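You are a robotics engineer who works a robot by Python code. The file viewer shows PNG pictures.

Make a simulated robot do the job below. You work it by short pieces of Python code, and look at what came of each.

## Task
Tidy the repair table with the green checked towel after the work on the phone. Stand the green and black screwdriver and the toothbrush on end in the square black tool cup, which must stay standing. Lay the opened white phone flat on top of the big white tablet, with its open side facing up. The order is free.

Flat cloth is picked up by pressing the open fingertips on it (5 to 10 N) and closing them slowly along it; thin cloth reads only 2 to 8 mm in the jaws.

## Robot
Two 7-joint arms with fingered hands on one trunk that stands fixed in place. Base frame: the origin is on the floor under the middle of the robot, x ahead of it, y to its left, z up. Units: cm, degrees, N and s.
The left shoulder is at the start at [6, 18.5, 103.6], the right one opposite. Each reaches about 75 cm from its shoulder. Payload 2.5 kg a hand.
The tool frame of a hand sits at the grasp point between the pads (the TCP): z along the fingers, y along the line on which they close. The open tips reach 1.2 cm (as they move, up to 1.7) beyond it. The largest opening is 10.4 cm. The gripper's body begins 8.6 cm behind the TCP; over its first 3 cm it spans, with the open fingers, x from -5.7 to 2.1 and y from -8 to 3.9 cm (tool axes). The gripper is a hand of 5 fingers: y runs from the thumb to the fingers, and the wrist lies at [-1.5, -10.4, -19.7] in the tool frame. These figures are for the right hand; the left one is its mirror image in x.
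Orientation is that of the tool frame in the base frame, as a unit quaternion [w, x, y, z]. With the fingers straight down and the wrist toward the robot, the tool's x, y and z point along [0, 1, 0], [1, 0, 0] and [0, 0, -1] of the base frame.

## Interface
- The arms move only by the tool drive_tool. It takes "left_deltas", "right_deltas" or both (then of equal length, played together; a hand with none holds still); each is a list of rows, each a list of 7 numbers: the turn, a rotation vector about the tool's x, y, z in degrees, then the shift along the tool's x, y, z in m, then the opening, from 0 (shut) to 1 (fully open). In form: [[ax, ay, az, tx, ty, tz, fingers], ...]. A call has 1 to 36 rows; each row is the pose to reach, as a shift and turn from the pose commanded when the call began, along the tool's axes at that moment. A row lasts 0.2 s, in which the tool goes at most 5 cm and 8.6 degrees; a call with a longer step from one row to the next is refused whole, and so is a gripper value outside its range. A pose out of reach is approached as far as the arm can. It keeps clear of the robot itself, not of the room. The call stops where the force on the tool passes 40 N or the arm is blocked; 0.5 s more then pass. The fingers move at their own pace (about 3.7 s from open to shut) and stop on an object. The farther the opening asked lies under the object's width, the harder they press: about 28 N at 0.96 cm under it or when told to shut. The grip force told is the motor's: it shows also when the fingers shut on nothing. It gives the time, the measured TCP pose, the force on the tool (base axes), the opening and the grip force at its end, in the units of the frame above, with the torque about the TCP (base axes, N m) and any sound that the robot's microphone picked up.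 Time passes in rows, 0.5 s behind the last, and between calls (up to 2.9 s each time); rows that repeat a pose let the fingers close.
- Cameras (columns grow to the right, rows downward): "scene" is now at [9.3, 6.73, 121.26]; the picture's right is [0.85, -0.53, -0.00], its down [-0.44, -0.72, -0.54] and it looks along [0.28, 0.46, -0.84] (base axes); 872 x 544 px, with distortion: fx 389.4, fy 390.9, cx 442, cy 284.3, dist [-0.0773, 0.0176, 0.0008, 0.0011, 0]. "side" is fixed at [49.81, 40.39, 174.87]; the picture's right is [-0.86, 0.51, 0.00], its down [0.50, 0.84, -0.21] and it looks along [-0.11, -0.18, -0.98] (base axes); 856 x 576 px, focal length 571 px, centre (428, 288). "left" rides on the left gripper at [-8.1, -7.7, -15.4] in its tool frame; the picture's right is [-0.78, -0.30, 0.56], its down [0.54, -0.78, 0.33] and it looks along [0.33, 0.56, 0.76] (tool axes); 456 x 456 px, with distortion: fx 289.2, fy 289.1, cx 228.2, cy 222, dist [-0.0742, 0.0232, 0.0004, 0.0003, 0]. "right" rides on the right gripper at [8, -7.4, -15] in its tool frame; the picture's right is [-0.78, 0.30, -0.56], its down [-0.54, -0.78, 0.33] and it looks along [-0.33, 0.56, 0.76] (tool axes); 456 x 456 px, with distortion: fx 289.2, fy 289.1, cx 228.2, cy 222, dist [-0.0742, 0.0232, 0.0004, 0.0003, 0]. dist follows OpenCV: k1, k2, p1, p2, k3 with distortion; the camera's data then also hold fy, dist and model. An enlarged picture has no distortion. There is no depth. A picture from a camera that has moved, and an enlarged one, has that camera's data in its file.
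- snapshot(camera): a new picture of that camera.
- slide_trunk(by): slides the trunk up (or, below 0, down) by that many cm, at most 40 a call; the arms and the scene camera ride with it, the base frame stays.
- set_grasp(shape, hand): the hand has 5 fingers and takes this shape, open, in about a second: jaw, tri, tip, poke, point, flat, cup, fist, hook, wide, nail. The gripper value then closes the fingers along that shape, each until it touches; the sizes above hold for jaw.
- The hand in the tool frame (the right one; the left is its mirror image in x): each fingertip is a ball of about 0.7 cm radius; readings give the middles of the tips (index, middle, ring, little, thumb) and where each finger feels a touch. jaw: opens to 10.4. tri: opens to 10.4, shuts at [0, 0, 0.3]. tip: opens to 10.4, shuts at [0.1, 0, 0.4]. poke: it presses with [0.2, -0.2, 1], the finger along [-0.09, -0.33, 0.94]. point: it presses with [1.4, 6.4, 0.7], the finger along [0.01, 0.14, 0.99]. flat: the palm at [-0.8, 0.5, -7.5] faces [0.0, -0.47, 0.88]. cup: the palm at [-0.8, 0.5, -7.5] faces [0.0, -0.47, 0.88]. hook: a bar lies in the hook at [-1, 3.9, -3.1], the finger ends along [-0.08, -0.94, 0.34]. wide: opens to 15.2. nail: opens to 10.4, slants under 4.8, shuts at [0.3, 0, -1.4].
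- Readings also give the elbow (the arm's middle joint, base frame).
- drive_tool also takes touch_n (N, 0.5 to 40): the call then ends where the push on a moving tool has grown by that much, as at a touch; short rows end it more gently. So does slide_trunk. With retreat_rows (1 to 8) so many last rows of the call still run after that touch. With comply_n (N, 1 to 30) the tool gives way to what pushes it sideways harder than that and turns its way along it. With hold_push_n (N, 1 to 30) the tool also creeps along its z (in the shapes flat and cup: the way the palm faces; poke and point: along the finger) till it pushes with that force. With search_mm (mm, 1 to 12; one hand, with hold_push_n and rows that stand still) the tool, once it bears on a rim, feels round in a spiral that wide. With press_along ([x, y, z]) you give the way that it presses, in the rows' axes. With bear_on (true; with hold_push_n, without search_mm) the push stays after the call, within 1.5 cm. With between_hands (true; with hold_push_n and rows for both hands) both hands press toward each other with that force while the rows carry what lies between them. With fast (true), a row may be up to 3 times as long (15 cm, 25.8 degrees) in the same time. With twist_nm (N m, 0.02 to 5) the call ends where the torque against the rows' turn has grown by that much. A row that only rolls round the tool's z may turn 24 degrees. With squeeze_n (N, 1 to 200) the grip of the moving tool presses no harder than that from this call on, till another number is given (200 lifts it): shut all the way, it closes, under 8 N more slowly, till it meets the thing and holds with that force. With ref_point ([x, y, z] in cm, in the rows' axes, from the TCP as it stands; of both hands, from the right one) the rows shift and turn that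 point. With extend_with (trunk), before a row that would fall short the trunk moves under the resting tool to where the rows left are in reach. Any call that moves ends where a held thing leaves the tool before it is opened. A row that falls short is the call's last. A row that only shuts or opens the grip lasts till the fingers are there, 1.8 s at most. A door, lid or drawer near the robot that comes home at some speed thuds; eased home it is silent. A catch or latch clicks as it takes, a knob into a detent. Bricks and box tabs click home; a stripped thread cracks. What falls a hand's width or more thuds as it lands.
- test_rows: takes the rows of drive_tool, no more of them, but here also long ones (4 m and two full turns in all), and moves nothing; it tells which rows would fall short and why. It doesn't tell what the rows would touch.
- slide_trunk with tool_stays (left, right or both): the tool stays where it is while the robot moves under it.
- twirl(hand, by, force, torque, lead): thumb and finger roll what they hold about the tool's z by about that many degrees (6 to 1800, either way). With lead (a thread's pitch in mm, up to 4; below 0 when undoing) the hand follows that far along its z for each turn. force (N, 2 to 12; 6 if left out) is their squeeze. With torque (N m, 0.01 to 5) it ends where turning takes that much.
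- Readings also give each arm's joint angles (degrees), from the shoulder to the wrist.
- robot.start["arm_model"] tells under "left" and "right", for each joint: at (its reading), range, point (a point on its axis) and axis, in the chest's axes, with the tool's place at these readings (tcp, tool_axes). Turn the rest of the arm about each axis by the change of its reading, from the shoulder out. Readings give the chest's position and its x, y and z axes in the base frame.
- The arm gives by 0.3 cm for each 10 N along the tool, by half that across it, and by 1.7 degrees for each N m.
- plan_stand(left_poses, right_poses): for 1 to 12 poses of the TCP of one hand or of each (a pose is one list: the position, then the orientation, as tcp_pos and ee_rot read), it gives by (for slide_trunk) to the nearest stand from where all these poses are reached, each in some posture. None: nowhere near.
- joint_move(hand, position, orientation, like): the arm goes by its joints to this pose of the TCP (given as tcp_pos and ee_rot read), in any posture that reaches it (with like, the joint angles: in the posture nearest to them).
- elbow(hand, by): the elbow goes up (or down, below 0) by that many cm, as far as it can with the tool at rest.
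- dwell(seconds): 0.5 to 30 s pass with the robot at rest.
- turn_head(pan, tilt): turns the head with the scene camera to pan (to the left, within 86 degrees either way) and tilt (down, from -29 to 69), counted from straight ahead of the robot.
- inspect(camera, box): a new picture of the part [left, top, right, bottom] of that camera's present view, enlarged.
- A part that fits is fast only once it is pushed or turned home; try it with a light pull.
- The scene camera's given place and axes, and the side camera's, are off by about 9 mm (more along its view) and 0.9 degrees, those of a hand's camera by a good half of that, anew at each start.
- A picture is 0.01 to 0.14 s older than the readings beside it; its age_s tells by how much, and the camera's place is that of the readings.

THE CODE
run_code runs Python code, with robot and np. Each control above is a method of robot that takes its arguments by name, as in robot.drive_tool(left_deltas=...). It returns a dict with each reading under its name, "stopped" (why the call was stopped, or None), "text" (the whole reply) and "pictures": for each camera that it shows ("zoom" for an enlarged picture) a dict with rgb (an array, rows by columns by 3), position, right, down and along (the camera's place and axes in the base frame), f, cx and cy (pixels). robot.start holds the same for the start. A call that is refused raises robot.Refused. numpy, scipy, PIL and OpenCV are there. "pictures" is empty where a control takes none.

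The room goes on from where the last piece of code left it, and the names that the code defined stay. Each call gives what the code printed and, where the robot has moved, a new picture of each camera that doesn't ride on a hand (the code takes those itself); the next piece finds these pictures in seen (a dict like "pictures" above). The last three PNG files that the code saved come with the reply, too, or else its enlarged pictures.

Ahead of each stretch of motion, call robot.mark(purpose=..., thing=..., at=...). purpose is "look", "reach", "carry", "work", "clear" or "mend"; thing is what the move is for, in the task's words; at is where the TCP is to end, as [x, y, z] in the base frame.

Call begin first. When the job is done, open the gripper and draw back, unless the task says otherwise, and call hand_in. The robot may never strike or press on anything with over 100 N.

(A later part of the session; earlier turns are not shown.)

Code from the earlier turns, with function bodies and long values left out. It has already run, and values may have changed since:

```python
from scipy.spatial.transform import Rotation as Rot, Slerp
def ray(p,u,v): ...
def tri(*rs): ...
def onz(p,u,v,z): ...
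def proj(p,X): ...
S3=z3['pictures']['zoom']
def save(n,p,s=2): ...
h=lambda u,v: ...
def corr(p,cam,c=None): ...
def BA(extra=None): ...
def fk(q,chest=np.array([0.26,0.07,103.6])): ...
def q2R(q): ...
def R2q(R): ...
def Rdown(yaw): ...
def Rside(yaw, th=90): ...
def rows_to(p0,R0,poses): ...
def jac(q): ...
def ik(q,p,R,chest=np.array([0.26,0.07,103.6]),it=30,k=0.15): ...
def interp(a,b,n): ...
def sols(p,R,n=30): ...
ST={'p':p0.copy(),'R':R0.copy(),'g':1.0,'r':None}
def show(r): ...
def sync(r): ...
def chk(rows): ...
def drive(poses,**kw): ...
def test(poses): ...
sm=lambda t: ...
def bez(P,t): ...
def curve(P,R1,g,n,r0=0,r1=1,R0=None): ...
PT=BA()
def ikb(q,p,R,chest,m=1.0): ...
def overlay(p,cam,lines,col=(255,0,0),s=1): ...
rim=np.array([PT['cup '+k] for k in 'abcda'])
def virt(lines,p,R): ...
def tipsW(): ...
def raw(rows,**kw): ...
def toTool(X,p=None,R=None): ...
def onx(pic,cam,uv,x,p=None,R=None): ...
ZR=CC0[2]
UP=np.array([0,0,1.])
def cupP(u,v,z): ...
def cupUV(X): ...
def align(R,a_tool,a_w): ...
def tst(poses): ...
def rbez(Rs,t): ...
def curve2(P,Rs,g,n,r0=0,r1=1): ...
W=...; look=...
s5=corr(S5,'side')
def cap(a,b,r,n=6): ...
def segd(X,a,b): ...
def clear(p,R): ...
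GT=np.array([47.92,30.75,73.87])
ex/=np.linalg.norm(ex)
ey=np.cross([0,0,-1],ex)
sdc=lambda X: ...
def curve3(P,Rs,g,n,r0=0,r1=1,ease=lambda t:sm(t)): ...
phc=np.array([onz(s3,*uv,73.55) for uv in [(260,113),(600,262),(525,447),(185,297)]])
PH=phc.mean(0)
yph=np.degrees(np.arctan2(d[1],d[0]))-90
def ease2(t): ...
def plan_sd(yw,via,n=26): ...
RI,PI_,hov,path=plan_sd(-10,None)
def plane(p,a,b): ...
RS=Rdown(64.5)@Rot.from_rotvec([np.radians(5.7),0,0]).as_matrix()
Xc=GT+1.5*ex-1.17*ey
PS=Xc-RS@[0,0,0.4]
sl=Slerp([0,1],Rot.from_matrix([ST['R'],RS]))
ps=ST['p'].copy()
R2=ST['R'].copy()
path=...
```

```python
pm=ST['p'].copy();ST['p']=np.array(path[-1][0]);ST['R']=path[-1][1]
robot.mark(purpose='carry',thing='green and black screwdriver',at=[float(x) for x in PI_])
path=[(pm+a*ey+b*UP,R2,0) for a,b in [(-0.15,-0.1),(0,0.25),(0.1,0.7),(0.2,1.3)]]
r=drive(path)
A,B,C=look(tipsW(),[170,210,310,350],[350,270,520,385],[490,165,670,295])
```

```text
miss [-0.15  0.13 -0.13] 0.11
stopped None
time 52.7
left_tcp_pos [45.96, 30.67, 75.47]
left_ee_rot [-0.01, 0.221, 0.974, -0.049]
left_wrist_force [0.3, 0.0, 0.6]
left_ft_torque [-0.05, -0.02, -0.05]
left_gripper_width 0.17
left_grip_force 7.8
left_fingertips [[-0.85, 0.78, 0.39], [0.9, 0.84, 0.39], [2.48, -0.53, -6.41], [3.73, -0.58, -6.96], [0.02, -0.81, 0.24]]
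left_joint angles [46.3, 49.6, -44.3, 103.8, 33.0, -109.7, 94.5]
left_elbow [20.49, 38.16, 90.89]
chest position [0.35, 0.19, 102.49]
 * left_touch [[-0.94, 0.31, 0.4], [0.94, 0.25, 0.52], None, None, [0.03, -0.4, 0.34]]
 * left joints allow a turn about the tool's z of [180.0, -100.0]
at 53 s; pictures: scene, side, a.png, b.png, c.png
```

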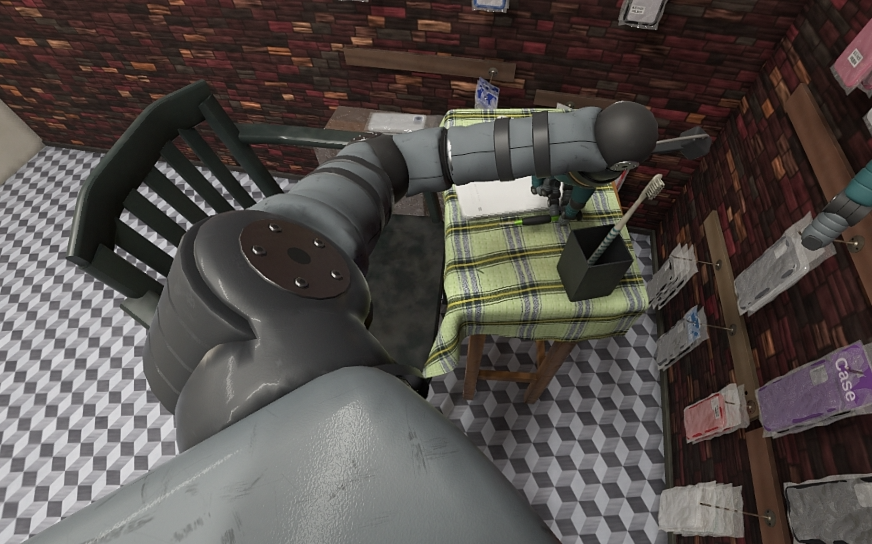

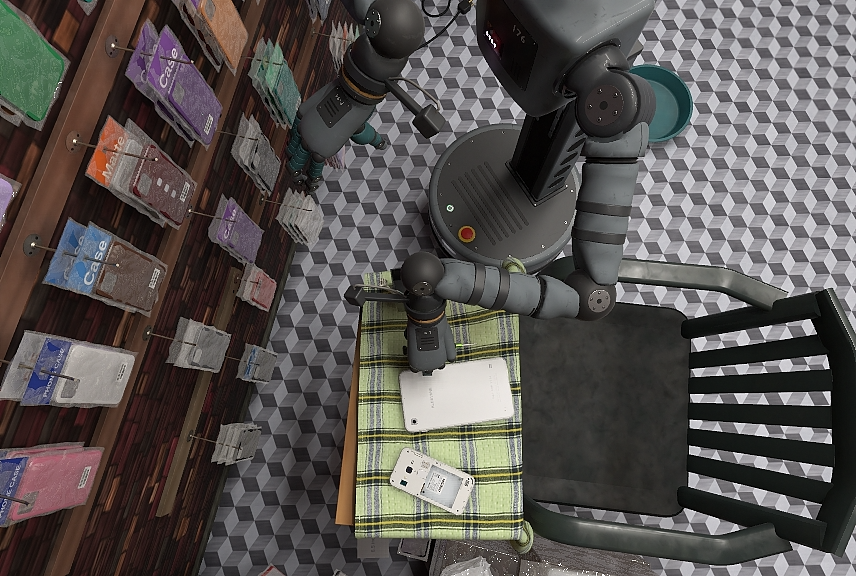

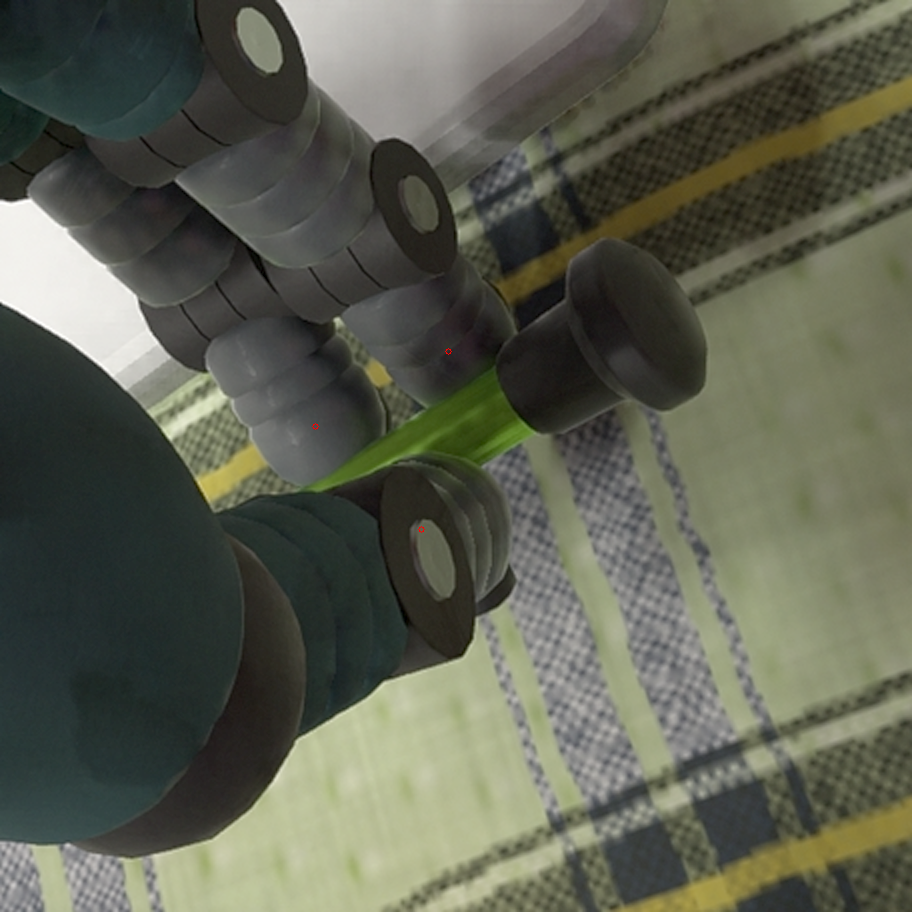

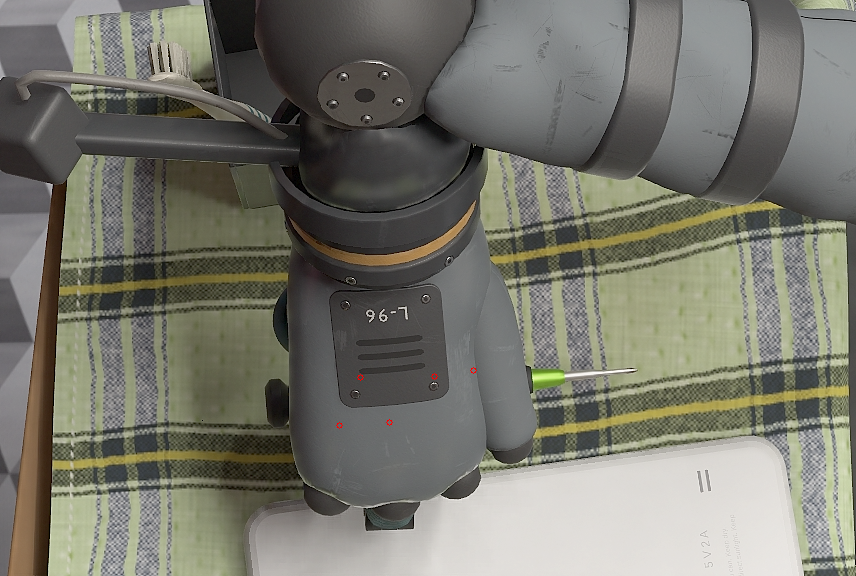

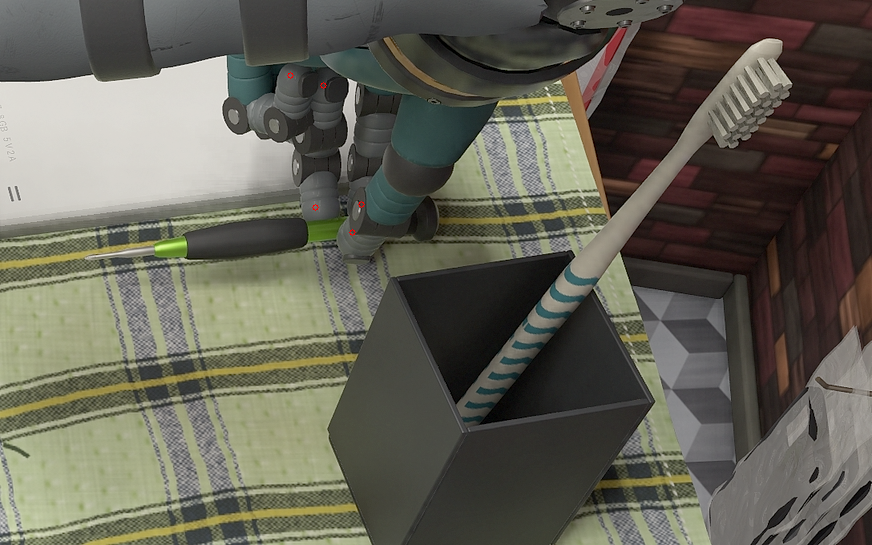

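```python
X,e=tri(ray(corr(B,'side'),636,370),ray(corr(C,'scene'),86,258));SE=toTool(X);print(SE,e)
SP=np.array([0,0.0,0.5])
foot=cupP(-1.0,0.8,73.7);atrim=cupP(-1.9,1.85,ZR);ax2=(atrim-foot)/np.linalg.norm(atrim-foot)
RI,PI_,hov,path=plan_sd(-10,None,27)
rest=[(hov*(1-t)+PI_*t,RI,0) for t in (.5,1)]+[(PI_-4*RI[:,2],RI,0)]+[(p,R,0) for p,R in interp((PI_-4*RI[:,2],RI),(PH+[0,0,6],Rdown(yph)),5)]+[(PH,Rdown(yph),0)]
t=tst(path+rest);print(t,PI_,clear(PI_,RI),chk(rows_to(ST['p'],ST['R'],path)))
ok=True
for i,(p,R,g) in enumerate(path):
    c=cupUV(p+R@SE);dd=np.linalg.norm(np.maximum([abs(c[0])-2.93,abs(c[1])-2.93,c[2]-ZR],0));cl=clear(p,R)
    if dd<1.2 or c[2]<74 or cl[0][1]<1 or cl[1][1]<1: ok=False;print(i,c,cl)
if ok and t.startswith('every'):
    robot.mark(purpose='carry',thing='green and black screwdriver',at=[float(x) for x in PI_])
    r=drive(path)
    A,B,C=look([rim,[W(SE)],[W(SP)]],[170,210,310,350],[330,230,500,345],[480,130,720,310])
    Rr=robot.inspect(camera='right',box=[0,110,190,300])['pictures']['zoom']
```

```text
[ 9.73 -0.14  1.  ] [0.02, 0.02]
every row is in reach [40.98 23.91 83.24] [('fingers', 1.3), ('fingers', 0.1), ('wrist', 1.2)] (27, np.float64(7.2), np.float64(1.25))
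miss [0.12 0.1  0.03] 0.39
stopped None
time 58.2
left_tcp_pos [41.03, 23.82, 92.4]
left_ee_rot [-0.504, -0.536, -0.404, 0.544]
left_wrist_force [-0.5, 0.0, 0.0]
left_ft_torque [0.02, -0.06, 0.02]
left_gripper_width 0.17
left_grip_force 8.1
left_fingertips [[-0.85, 0.78, 0.39], [0.9, 0.84, 0.39], [2.48, -0.53, -6.41], [3.73, -0.58, -6.96], [0.02, -0.81, 0.24]]
left_joint angles [8.4, 37.6, 19.9, 86.7, 128.0, -79.5, 14.9]
left_elbow [10.61, 35.72, 82.02]
chest position [0.35, 0.17, 102.53]
 * left_touch [[-0.91, 0.33, 0.53], [0.89, 0.32, 0.49], None, None, [-0.04, -0.41, 0.39]]
 * left joints allow a turn about the tool's z of [70.0, -110.0]
at 58 s; pictures: scene, side, a.png, b.png, c.png
```

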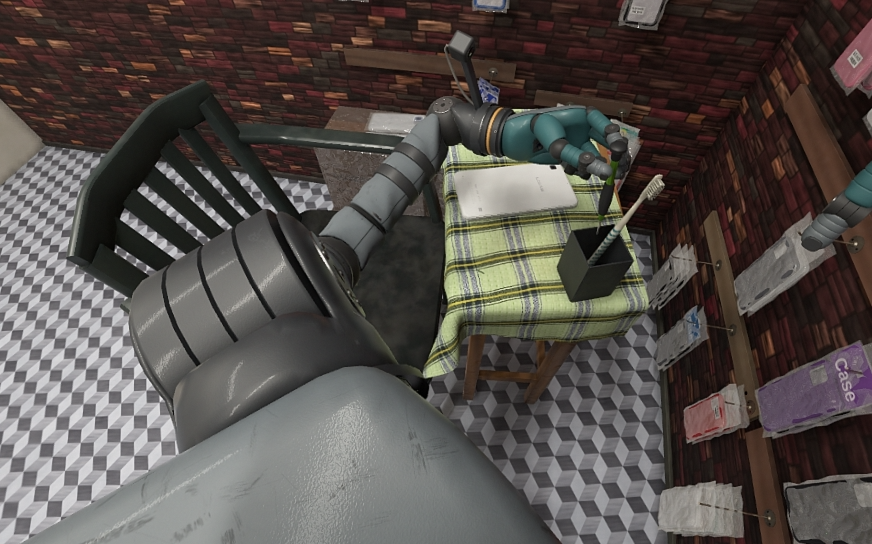

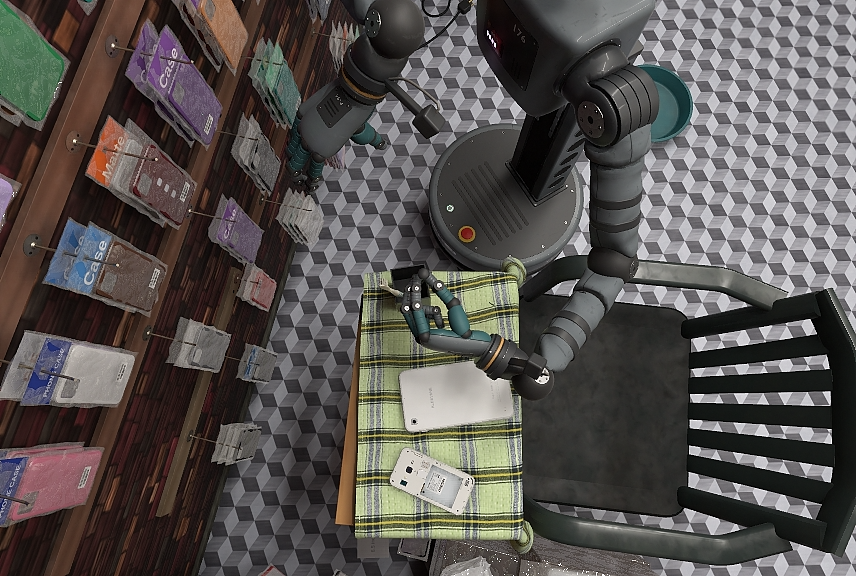

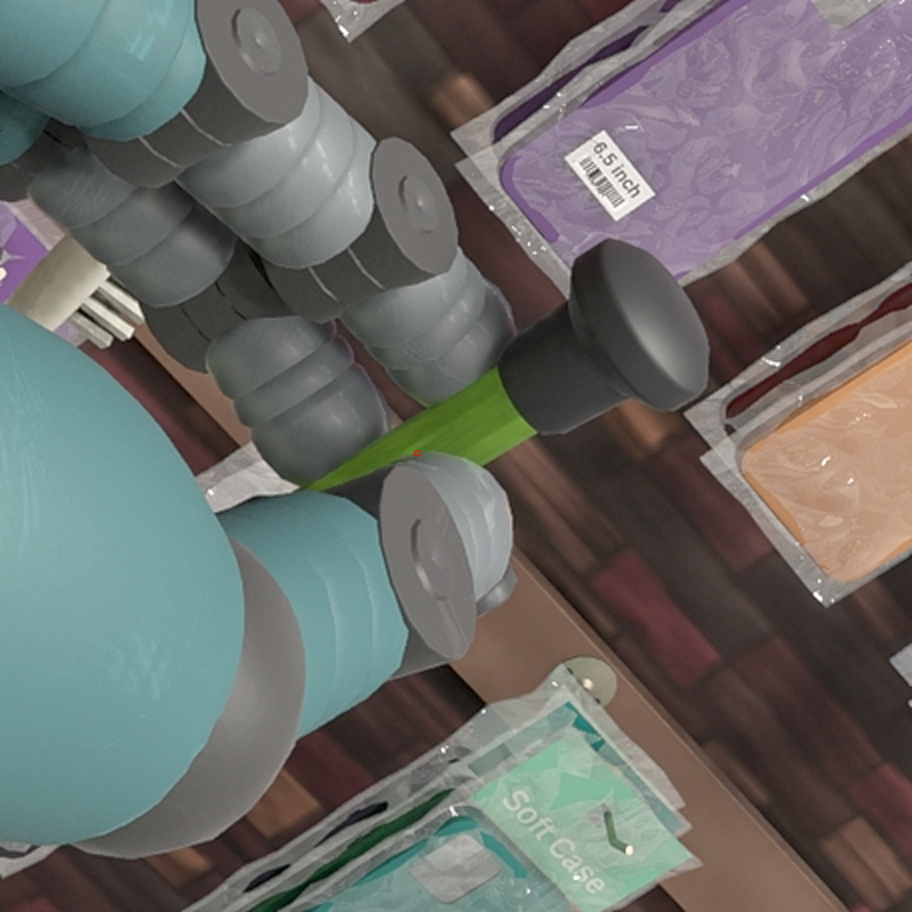

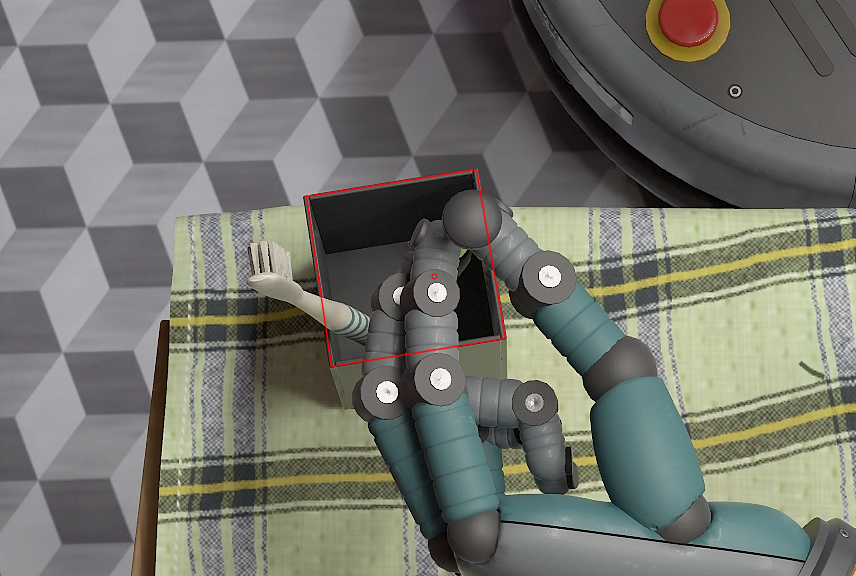

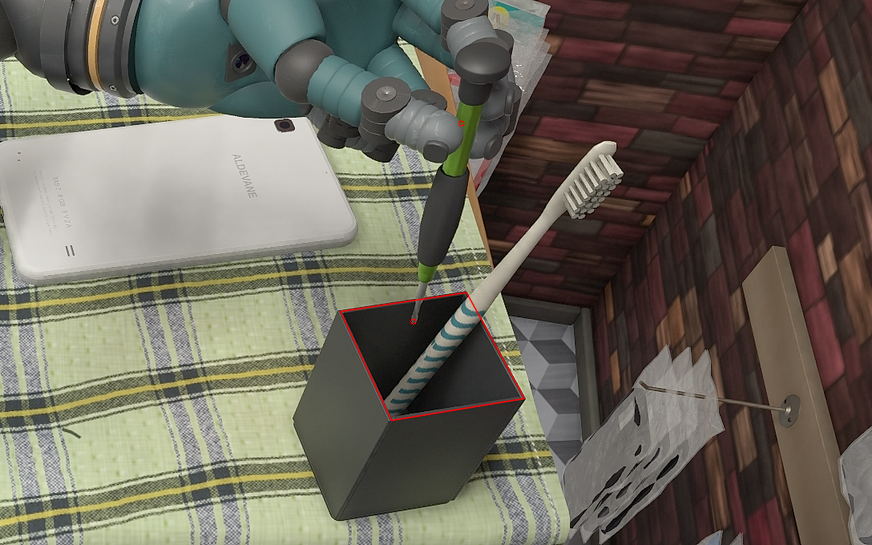

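```python
cc=corr(C,'scene');print(proj(cc,W(SE)),cupUV(W(SE)))
Xc,e=tri(ray(corr(B,'side'),472,218),ray(cc,483,57));print('cap',toTool(Xc),e)
foot=cupP(-1.2,1.1,73.65);atrim=cupP(-1.9,1.85,ZR);ax2=(atrim-foot)/np.linalg.norm(atrim-foot)
RI=align(Rside(-8),SP-SE,ax2);PI_=foot-RI@SE;print(PI_,clear(PI_,RI))
print('mid finger',cupUV(PI_+RI@[0.9,0.84,0.39]),cupUV(PI_+RI@[1.0,2.1,-0.7]),'thumb IP',cupUV(PI_+RI@[0,-2.3,-1.2]))
dev=np.linalg.norm(proj(cc,W(SE))[0]-[413,323]);print(dev)
ps=ST['p'].copy();sl=Slerp([0,1],Rot.from_matrix([ST['R'],RI]))
path=[(ps+(PI_-ps)*np.array([s,s,f]),sl(s).as_matrix(),0) for f,s in [(0.1,.1),(0.3,.4),(0.5,.7),(0.7,.9),(0.87,1),(0.96,1),(1.0,1)]]
print([cupUV(p+R@SE).round(1) for p,R,g in path])
t=tst(path);print(t)
if dev<10 and t.startswith('every'):
    r=drive(path,touch_n=2);print(cupUV(W(SE)))
    A,B,C=look([],[170,210,310,350],[330,230,500,345],[500,150,720,310])
    Rr=robot.inspect(camera='right',box=[0,130,150,280])['pictures']['zoom'];save('a.png',overlay(Rr,'right',[],s=2),1)
```

```text
[[413.22 321.09]] [-0.92  0.78 82.85]
cap [-2.76  0.1   0.71] [0.09, 0.09]
[40.98 23.83 83.28] [('fingers', 1.3), ('fingers', 0.1), ('wrist', 2.2)]
mid finger [-1.2   2.31 82.47] [-0.24  3.67 82.4 ] thumb IP [-4.7   3.11 83.03]
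1.9225904722279883
[array([-0.9,  0.8, 81.9]), array([-1. ,  0.9, 80.1]), array([-1.1,  1. , 78.2]), array([-1.2,  1.1, 76.4]), array([-1.2,  1.1, 74.8]), array([-1.2,  1.1, 74. ]), array([-1.2,  1.1, 73.6])]
every row is in reach
miss [-0.05 -0.04 -0.14] 0.34
stopped None
time 62.4
left_tcp_pos [40.93, 23.79, 83.14]
left_ee_rot [0.501, 0.531, 0.431, -0.53]
left_wrist_force [-0.1, 1.0, 1.7]
left_ft_torque [-0.02, 0.0, 0.02]
left_gripper_width 0.17
left_grip_force 7.3
left_fingertips [[-0.85, 0.78, 0.39], [0.9, 0.84, 0.39], [2.48, -0.53, -6.41], [3.73, -0.58, -6.96], [0.02, -0.81, 0.24]]
left_joint angles [5.1, 32.4, 18.6, 76.1, 123.8, -83.2, 0.5]
left_elbow [9.85, 33.6, 80.15]
chest position [0.33, 0.16, 102.54]
 * left_touch [[-0.93, 0.33, 0.46], [0.91, 0.38, 0.43], None, None, [0.04, -0.44, 0.42]]
 * left joints allow a turn about the tool's z of [50.0, -120.0]
[-1.25  1.04 73.51]
at 62 s; pictures: scene, side, b.png, c.png, a.png
```

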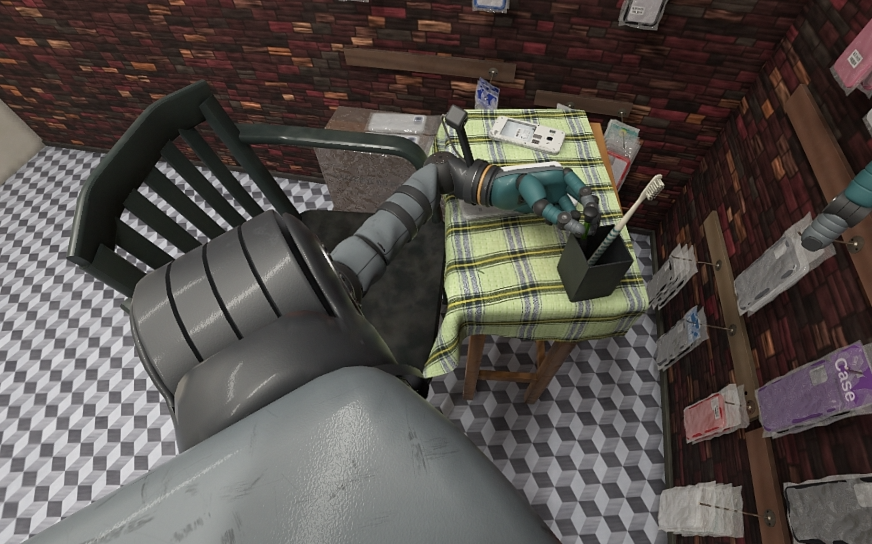

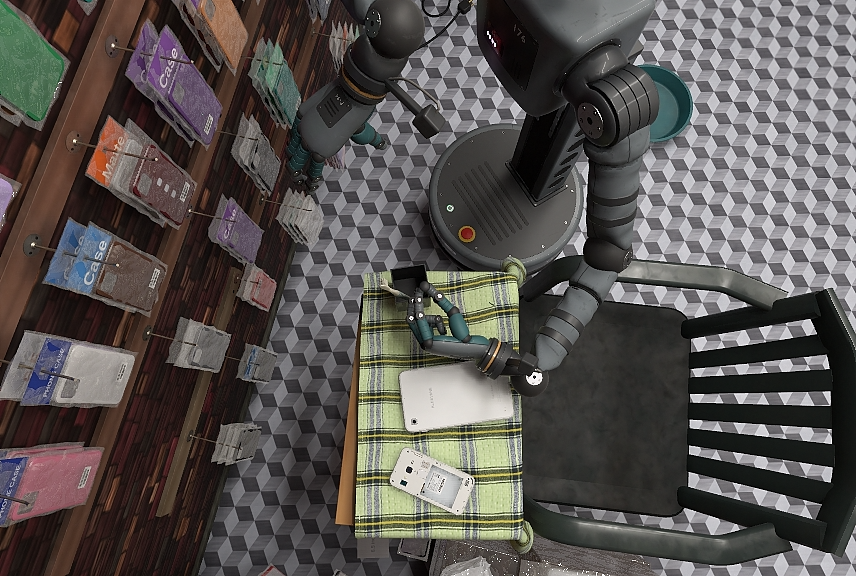

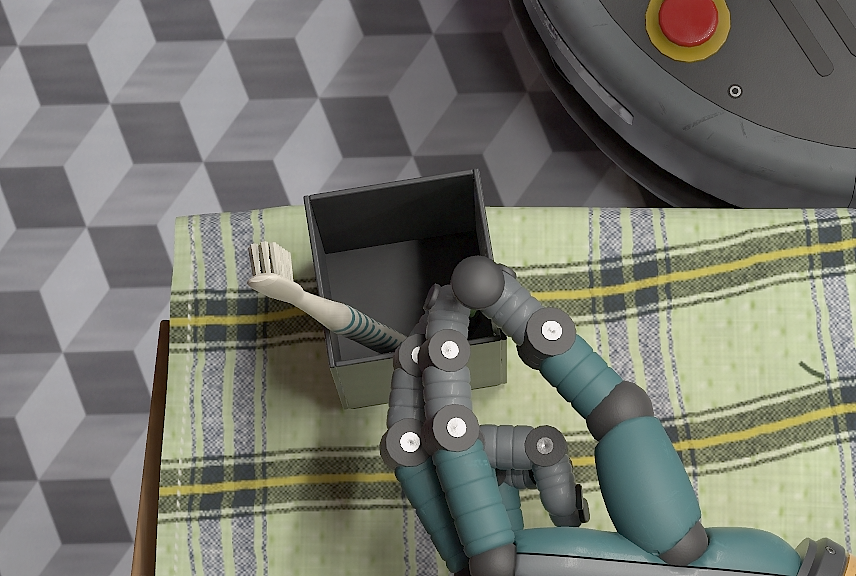

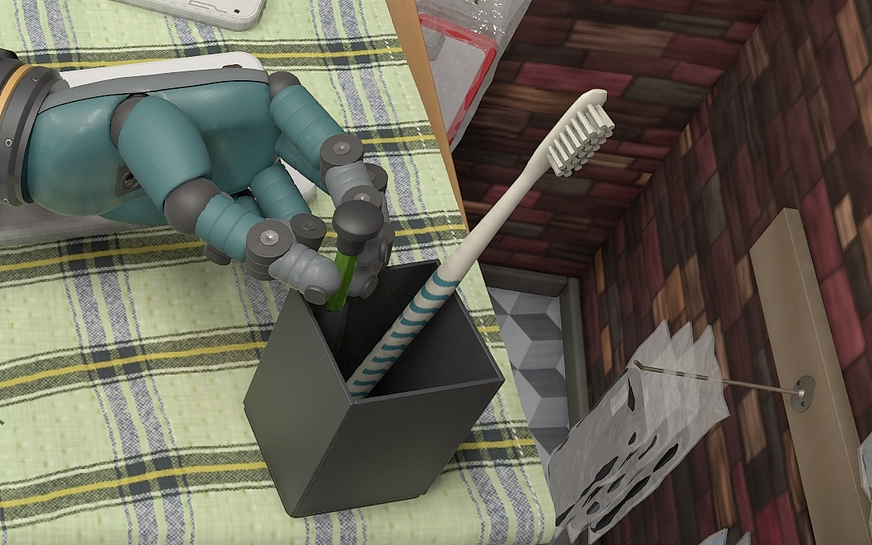

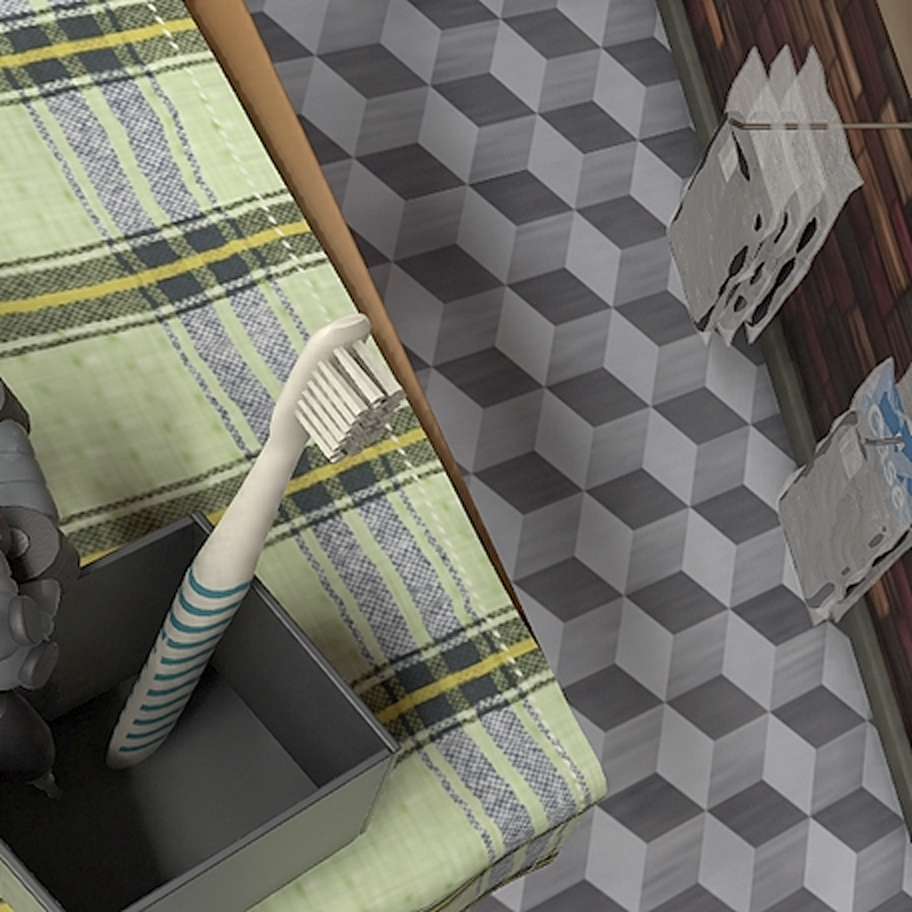

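```python
ps=ST['p'].copy();Rc=ST['R'].copy()
back=-Rc[:,2].copy();back[2]=0.25;back/=np.linalg.norm(back)
robot.mark(purpose='clear',thing='green and black screwdriver',at=[float(x) for x in ps+3.5*back])
path=[(ps+0.08*UP,Rc,0.21)]*5+[(ps+0.08*UP+d*back-Rc[:,1]*min(d,1)*0.3,Rc,0.21) for d in (0.3,1.0,2.2,3.5)]
r=drive(path)
A,B,C=look([],[110,160,350,400],[330,230,500,345],[500,150,720,310])
Rr=robot.inspect(camera='right',box=[0,130,150,280])['pictures']['zoom'];save('a.png',overlay(Rr,'right',[],s=2),1)
```

```text
miss [-0.06 -0.05 -0.01] 0.3
stopped None
time 65.7
left_tcp_pos [41.02, 27.14, 84.04]
left_ee_rot [0.502, 0.532, 0.432, -0.528]
left_wrist_force [-0.4, -0.2, 0.8]
left_ft_torque [0.05, -0.02, 0.0]
left_gripper_width 1.96
left_grip_force 0.1
left_fingertips [[-0.8, 1.86, 0.41], [0.79, 1.78, 0.43], [2.53, -0.7, -5.61], [3.69, -0.82, -6.2], [-0.04, -1.92, 0.32]]
left_joint angles [8.1, 36.1, 19.9, 69.6, 125.4, -87.9, 0.1]
left_elbow [10.84, 35.1, 81.88]
chest position [0.34, 0.19, 102.53]
 * left joints allow a turn about the tool's z of [50.0, -110.0]
at 66 s; pictures: scene, side, b.png, c.png, a.png
```

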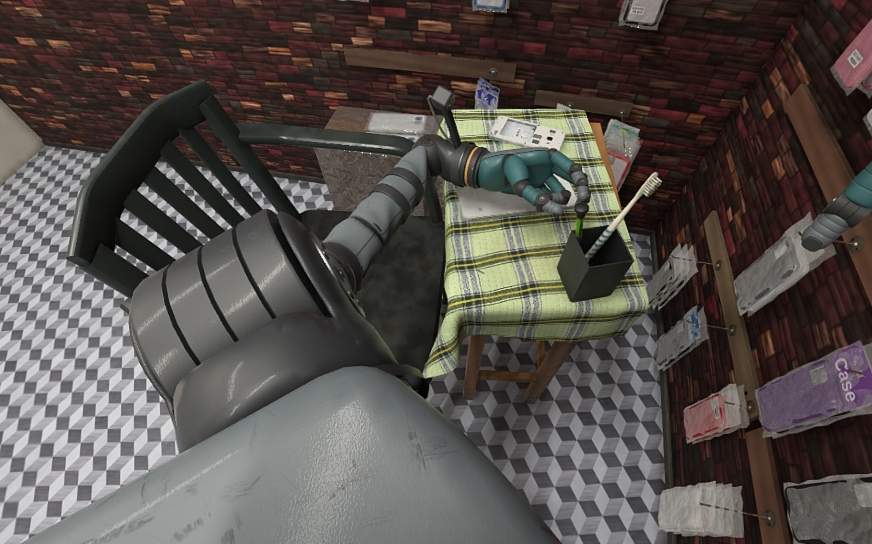

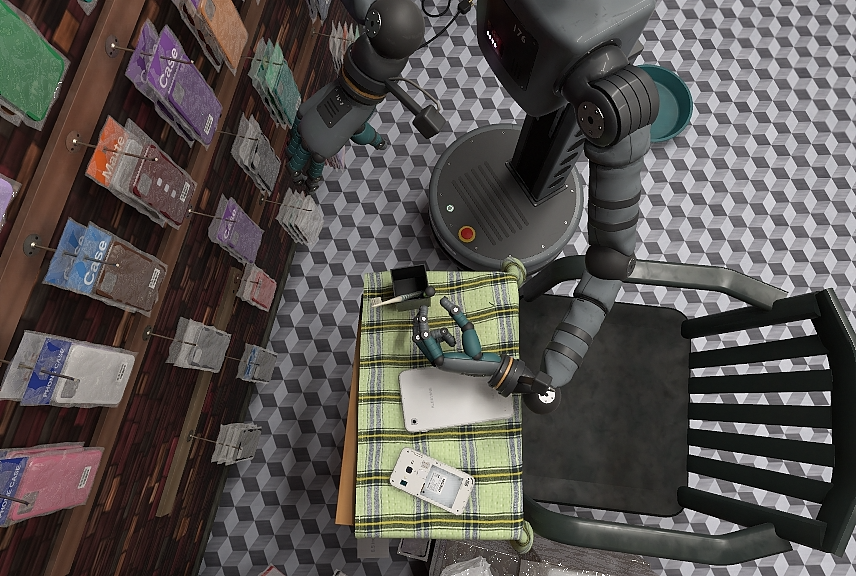

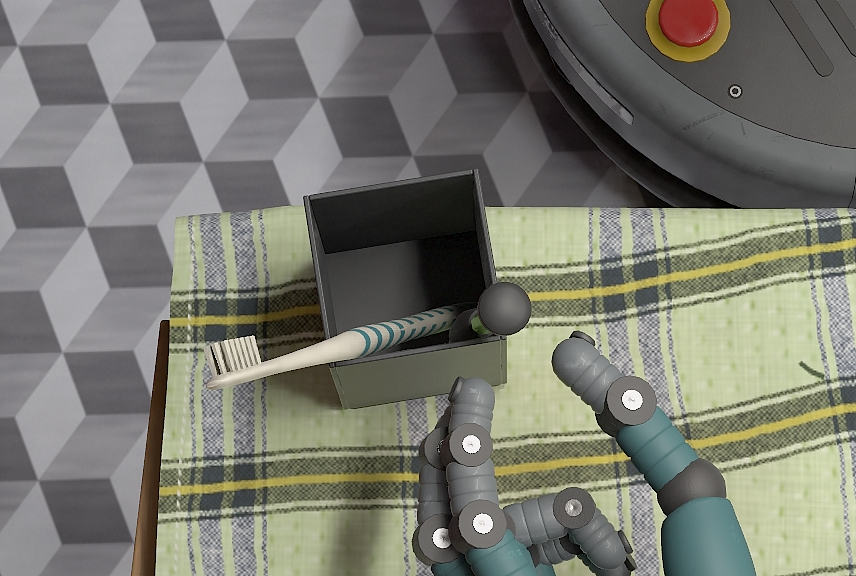

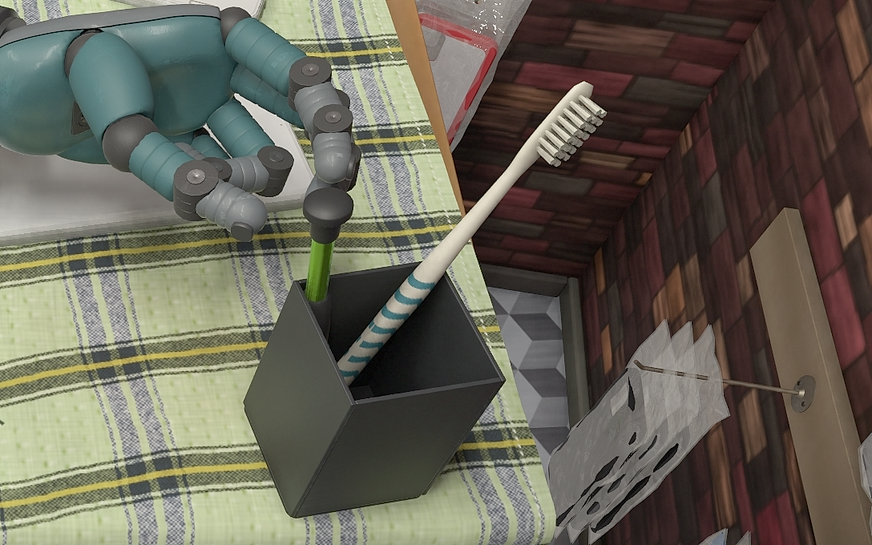

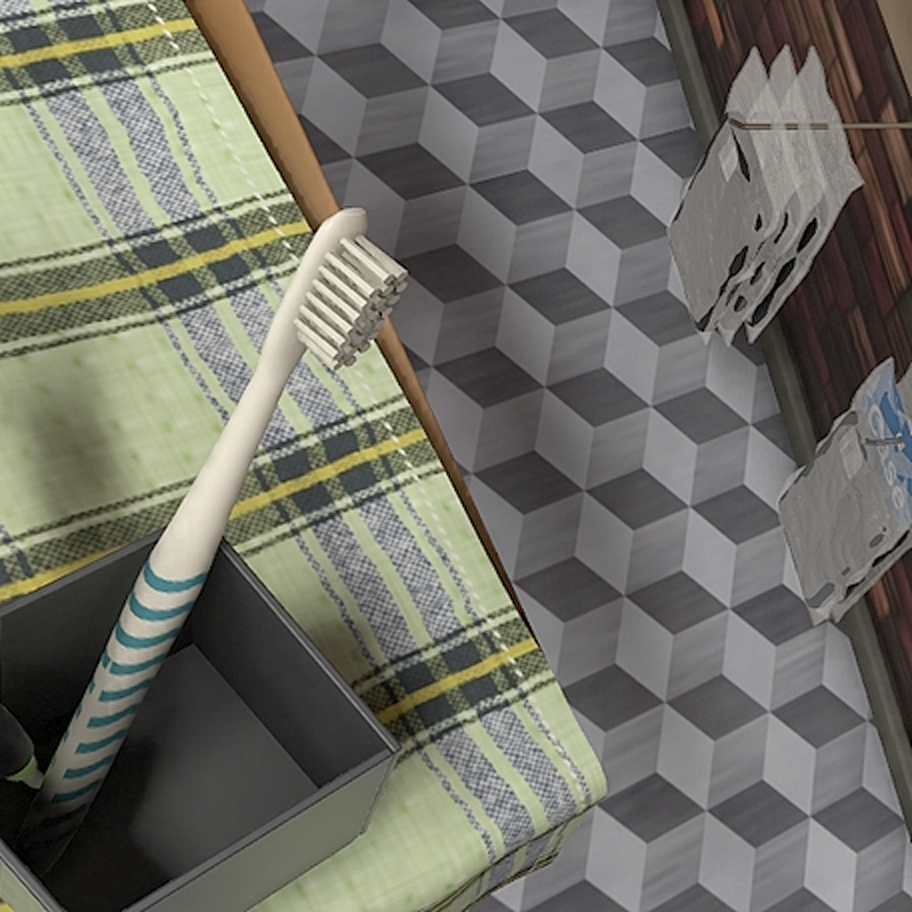

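```python
cb=corr(B,'side');cc=corr(C,'scene');cr=corr(Rr,'right')
TH,e=tri(ray(cb,209,385),ray(cc,587,83));print('tb top',cupUV(TH),e)
TS,e=tri(ray(cb,358,343),ray(cc,421,280));print('tb stripes top',cupUV(TS),e)
TF=onz(cr,*h(35,860),73.4);print('foot',cupUV(TF))
d=TH-TF;print('tb lean',np.degrees(np.arccos(d[2]/np.linalg.norm(d))),np.linalg.norm(d))
SC,e=tri(ray(cb,505,308),ray(cc,328,204));print('cap',cupUV(SC),e)
Bt=robot.inspect(camera='side',box=[350,420,530,545])['pictures']['zoom']
print('phone pic change',np.abs(Bt['rgb'].astype(int)-S3['rgb']).mean())
tbc=np.array([onz(s5,*uv,73.55) for uv in [(140,194),(682,118),(730,425),(184,506)]]);TAB=tbc.mean(0)
d=(tbc[1]-tbc[0]+tbc[2]-tbc[3]);ytab=np.degrees(np.arctan2(d[1],d[0]))-90;print(tbc,TAB,ytab)
print('phone size',np.linalg.norm(phc[1]-phc[0]),np.linalg.norm(phc[2]-phc[1]))
save('a.png',overlay(Bt,'side',[np.vstack([phc,phc[:1]]),np.vstack([tbc,tbc[:1]]),[PH]]),1)
RP=Rdown(yph)@Rot.from_rotvec([np.radians(-1.0),0,0]).as_matrix()
PP=PH-0.3*RP[:,0];PP[2]=74.1
hv=PP+[0,0,2.5]
path=curve3([ST['p'],ST['p']+[2,9,2],hv+[-1,-1,7],hv],[ST['R'],RP],lambda t:min(0.88,0.21+max(0,t-0.12)*1.0),21,r0=0.02,r1=0.93)
print(chk(rows_to(ST['p'],ST['R'],path)),tst(path+[(PP-[0,0,1],RP,.8),(PP+[0,0,4],RP,.5),(TAB+[0,0,4],Rdown(ytab),.5),(TAB,Rdown(ytab),.5)]))
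for p,R,g in path[::2]: print(p.round(1),round(g,2),clear(p,R))
```

```text
tb top [ 6.41  4.38 88.49] [0.11, 0.11]
tb stripes top [ 1.96  2.27 81.23] [0.02, 0.02]
foot [-2.01  0.48 73.4 ]
tb lean 31.578162171647485 17.71338159659765
cap [-3.    2.85 85.78] [0.05, 0.05]
phone pic change 11.645683925017307
[[51.43 31.54 73.55]
 [33.76 39.09 73.55]
 [38.03 48.8  73.55]
 [55.49 41.46 73.55]] [44.68 40.22 73.55] 67.03781933476051
phone size 13.631221910320727 7.012574397532569
(21, np.float64(8.05), np.float64(2.49)) every row is in reach
[41.1 27.3 84.1] 0.21 [('fingers', 3.9), ('fingers', 2.5), ('wrist', 3.2)]
[41.4 28.7 84.3] 0.23 [('fingers', 5.1), ('fingers', 4.0), ('palm', 4.5)]
[42.4 31.2 84.6] 0.33 [('fingers', 7.5), ('thumb', 6.5), ('curled', 6.1)]
[44.2 34.7 84.7] 0.42 [('fingers', 10.6), ('thumb', 9.8), ('curled', 7.1)]
[46.7 38.6 84.3] 0.52 [('thumb', 14.7), ('thumb', 14.0), ('curled', 8.0)]
[49.5 42.6 83.4] 0.61 [('thumb', 18.4), ('thumb', 18.3), ('fingers', 7.4)]
[52.2 45.9 82. ] 0.71 [('thumb', 21.2), ('thumb', 21.3), ('fingers', 6.2)]
[54.2 48.2 80.2] 0.8 [('cam', 18.3), ('thumb', 22.9), ('fingers', 4.7)]
[55.3 49.5 78.5] 0.88 [('cam', 15.6), ('cam', 20.9), ('fingers', 3.2)]
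[55.8 50.  77.1] 0.88 [('cam', 14.3), ('cam', 19.4), ('fingers', 1.9)]
[55.9 50.1 76.6] 0.88 [('cam', 14.2), ('cam', 19.1), ('fingers', 1.4)]
at 66 s; pictures: scene, side, a.png
```

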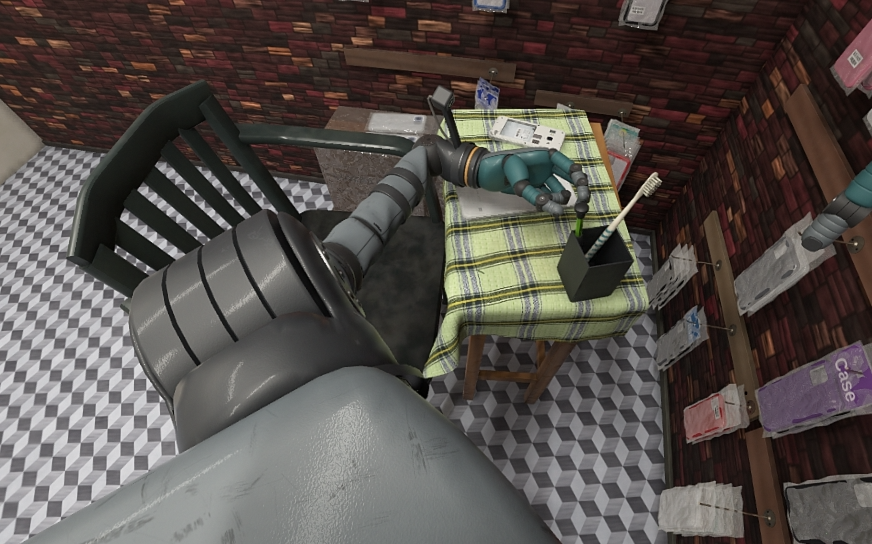

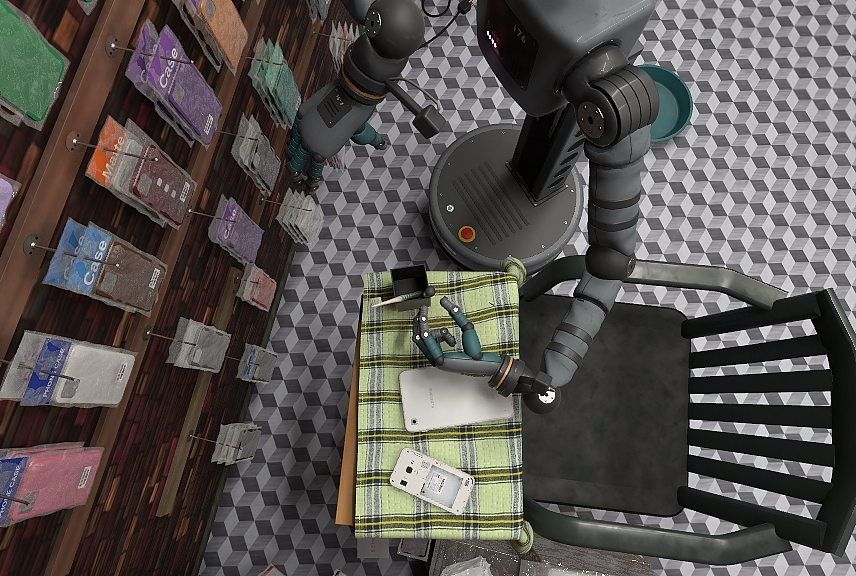

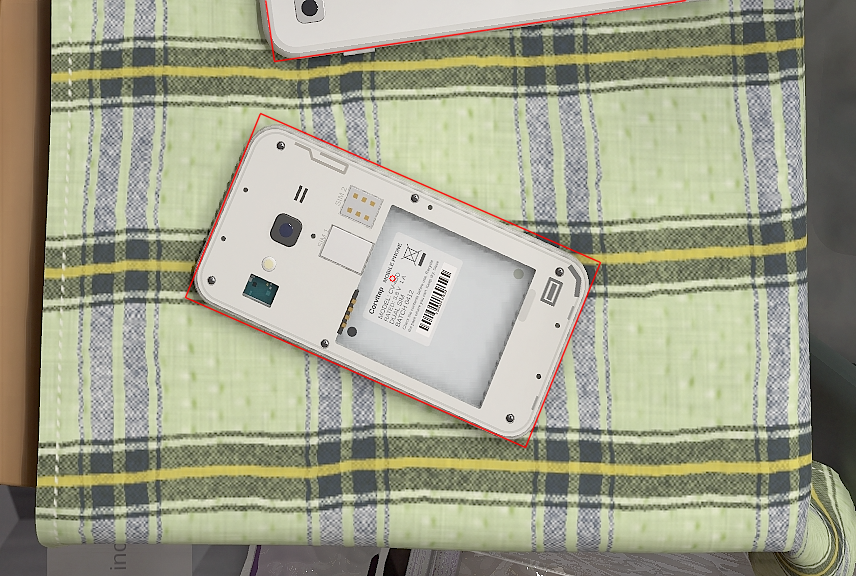

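```python
robot.mark(purpose='reach',thing='opened white phone',at=[float(x) for x in PP])
r=drive(path)
px=Rdown(yph)[:,0];py=Rdown(yph)[:,1]
pc=lambda X:np.array([(X-PH)@px,(X-PH)@py,X[2]])
for t in tipsW(): print(pc(t[0]))
A,B,C=look([np.vstack([phc,phc[:1]])]+[[PT['ps%d'%i]] for i in range(1,7)]+tipsW(),[90,140,390,440],[350,420,530,545],[470,80,610,180])
```

```text
miss [ 0.23 -0.06 -0.23] 0.34
stopped None
time 70.1
left_tcp_pos [56.13, 50.07, 76.37]
left_ee_rot [0.002, 0.453, 0.891, 0.006]
left_wrist_force [0.1, 0.3, 0.0]
left_ft_torque [0.0, 0.0, 0.0]
left_gripper_width 9.45
left_grip_force 0.1
left_fingertips [[-0.87, 5.27, 0.45], [0.91, 5.4, 0.4], [2.53, -0.7, -5.61], [3.69, -0.82, -6.2], [0.09, -5.45, 0.26]]
left_joint angles [54.5, 50.6, -32.0, 54.6, 37.9, -65.0, 28.5]
left_elbow [21.52, 38.46, 93.48]
chest position [0.48, 0.26, 102.66]
 * left joints allow a turn about the tool's z of [40.0, -50.0]
[-1.37  5.43 75.98]
[ 0.41  5.56 76.04]
[ 2.04 -0.61 81.98]
[ 3.2  -0.73 82.57]
[-0.38 -5.29 76.04]
at 70 s; pictures: scene, side, a.png, b.png, c.png
```

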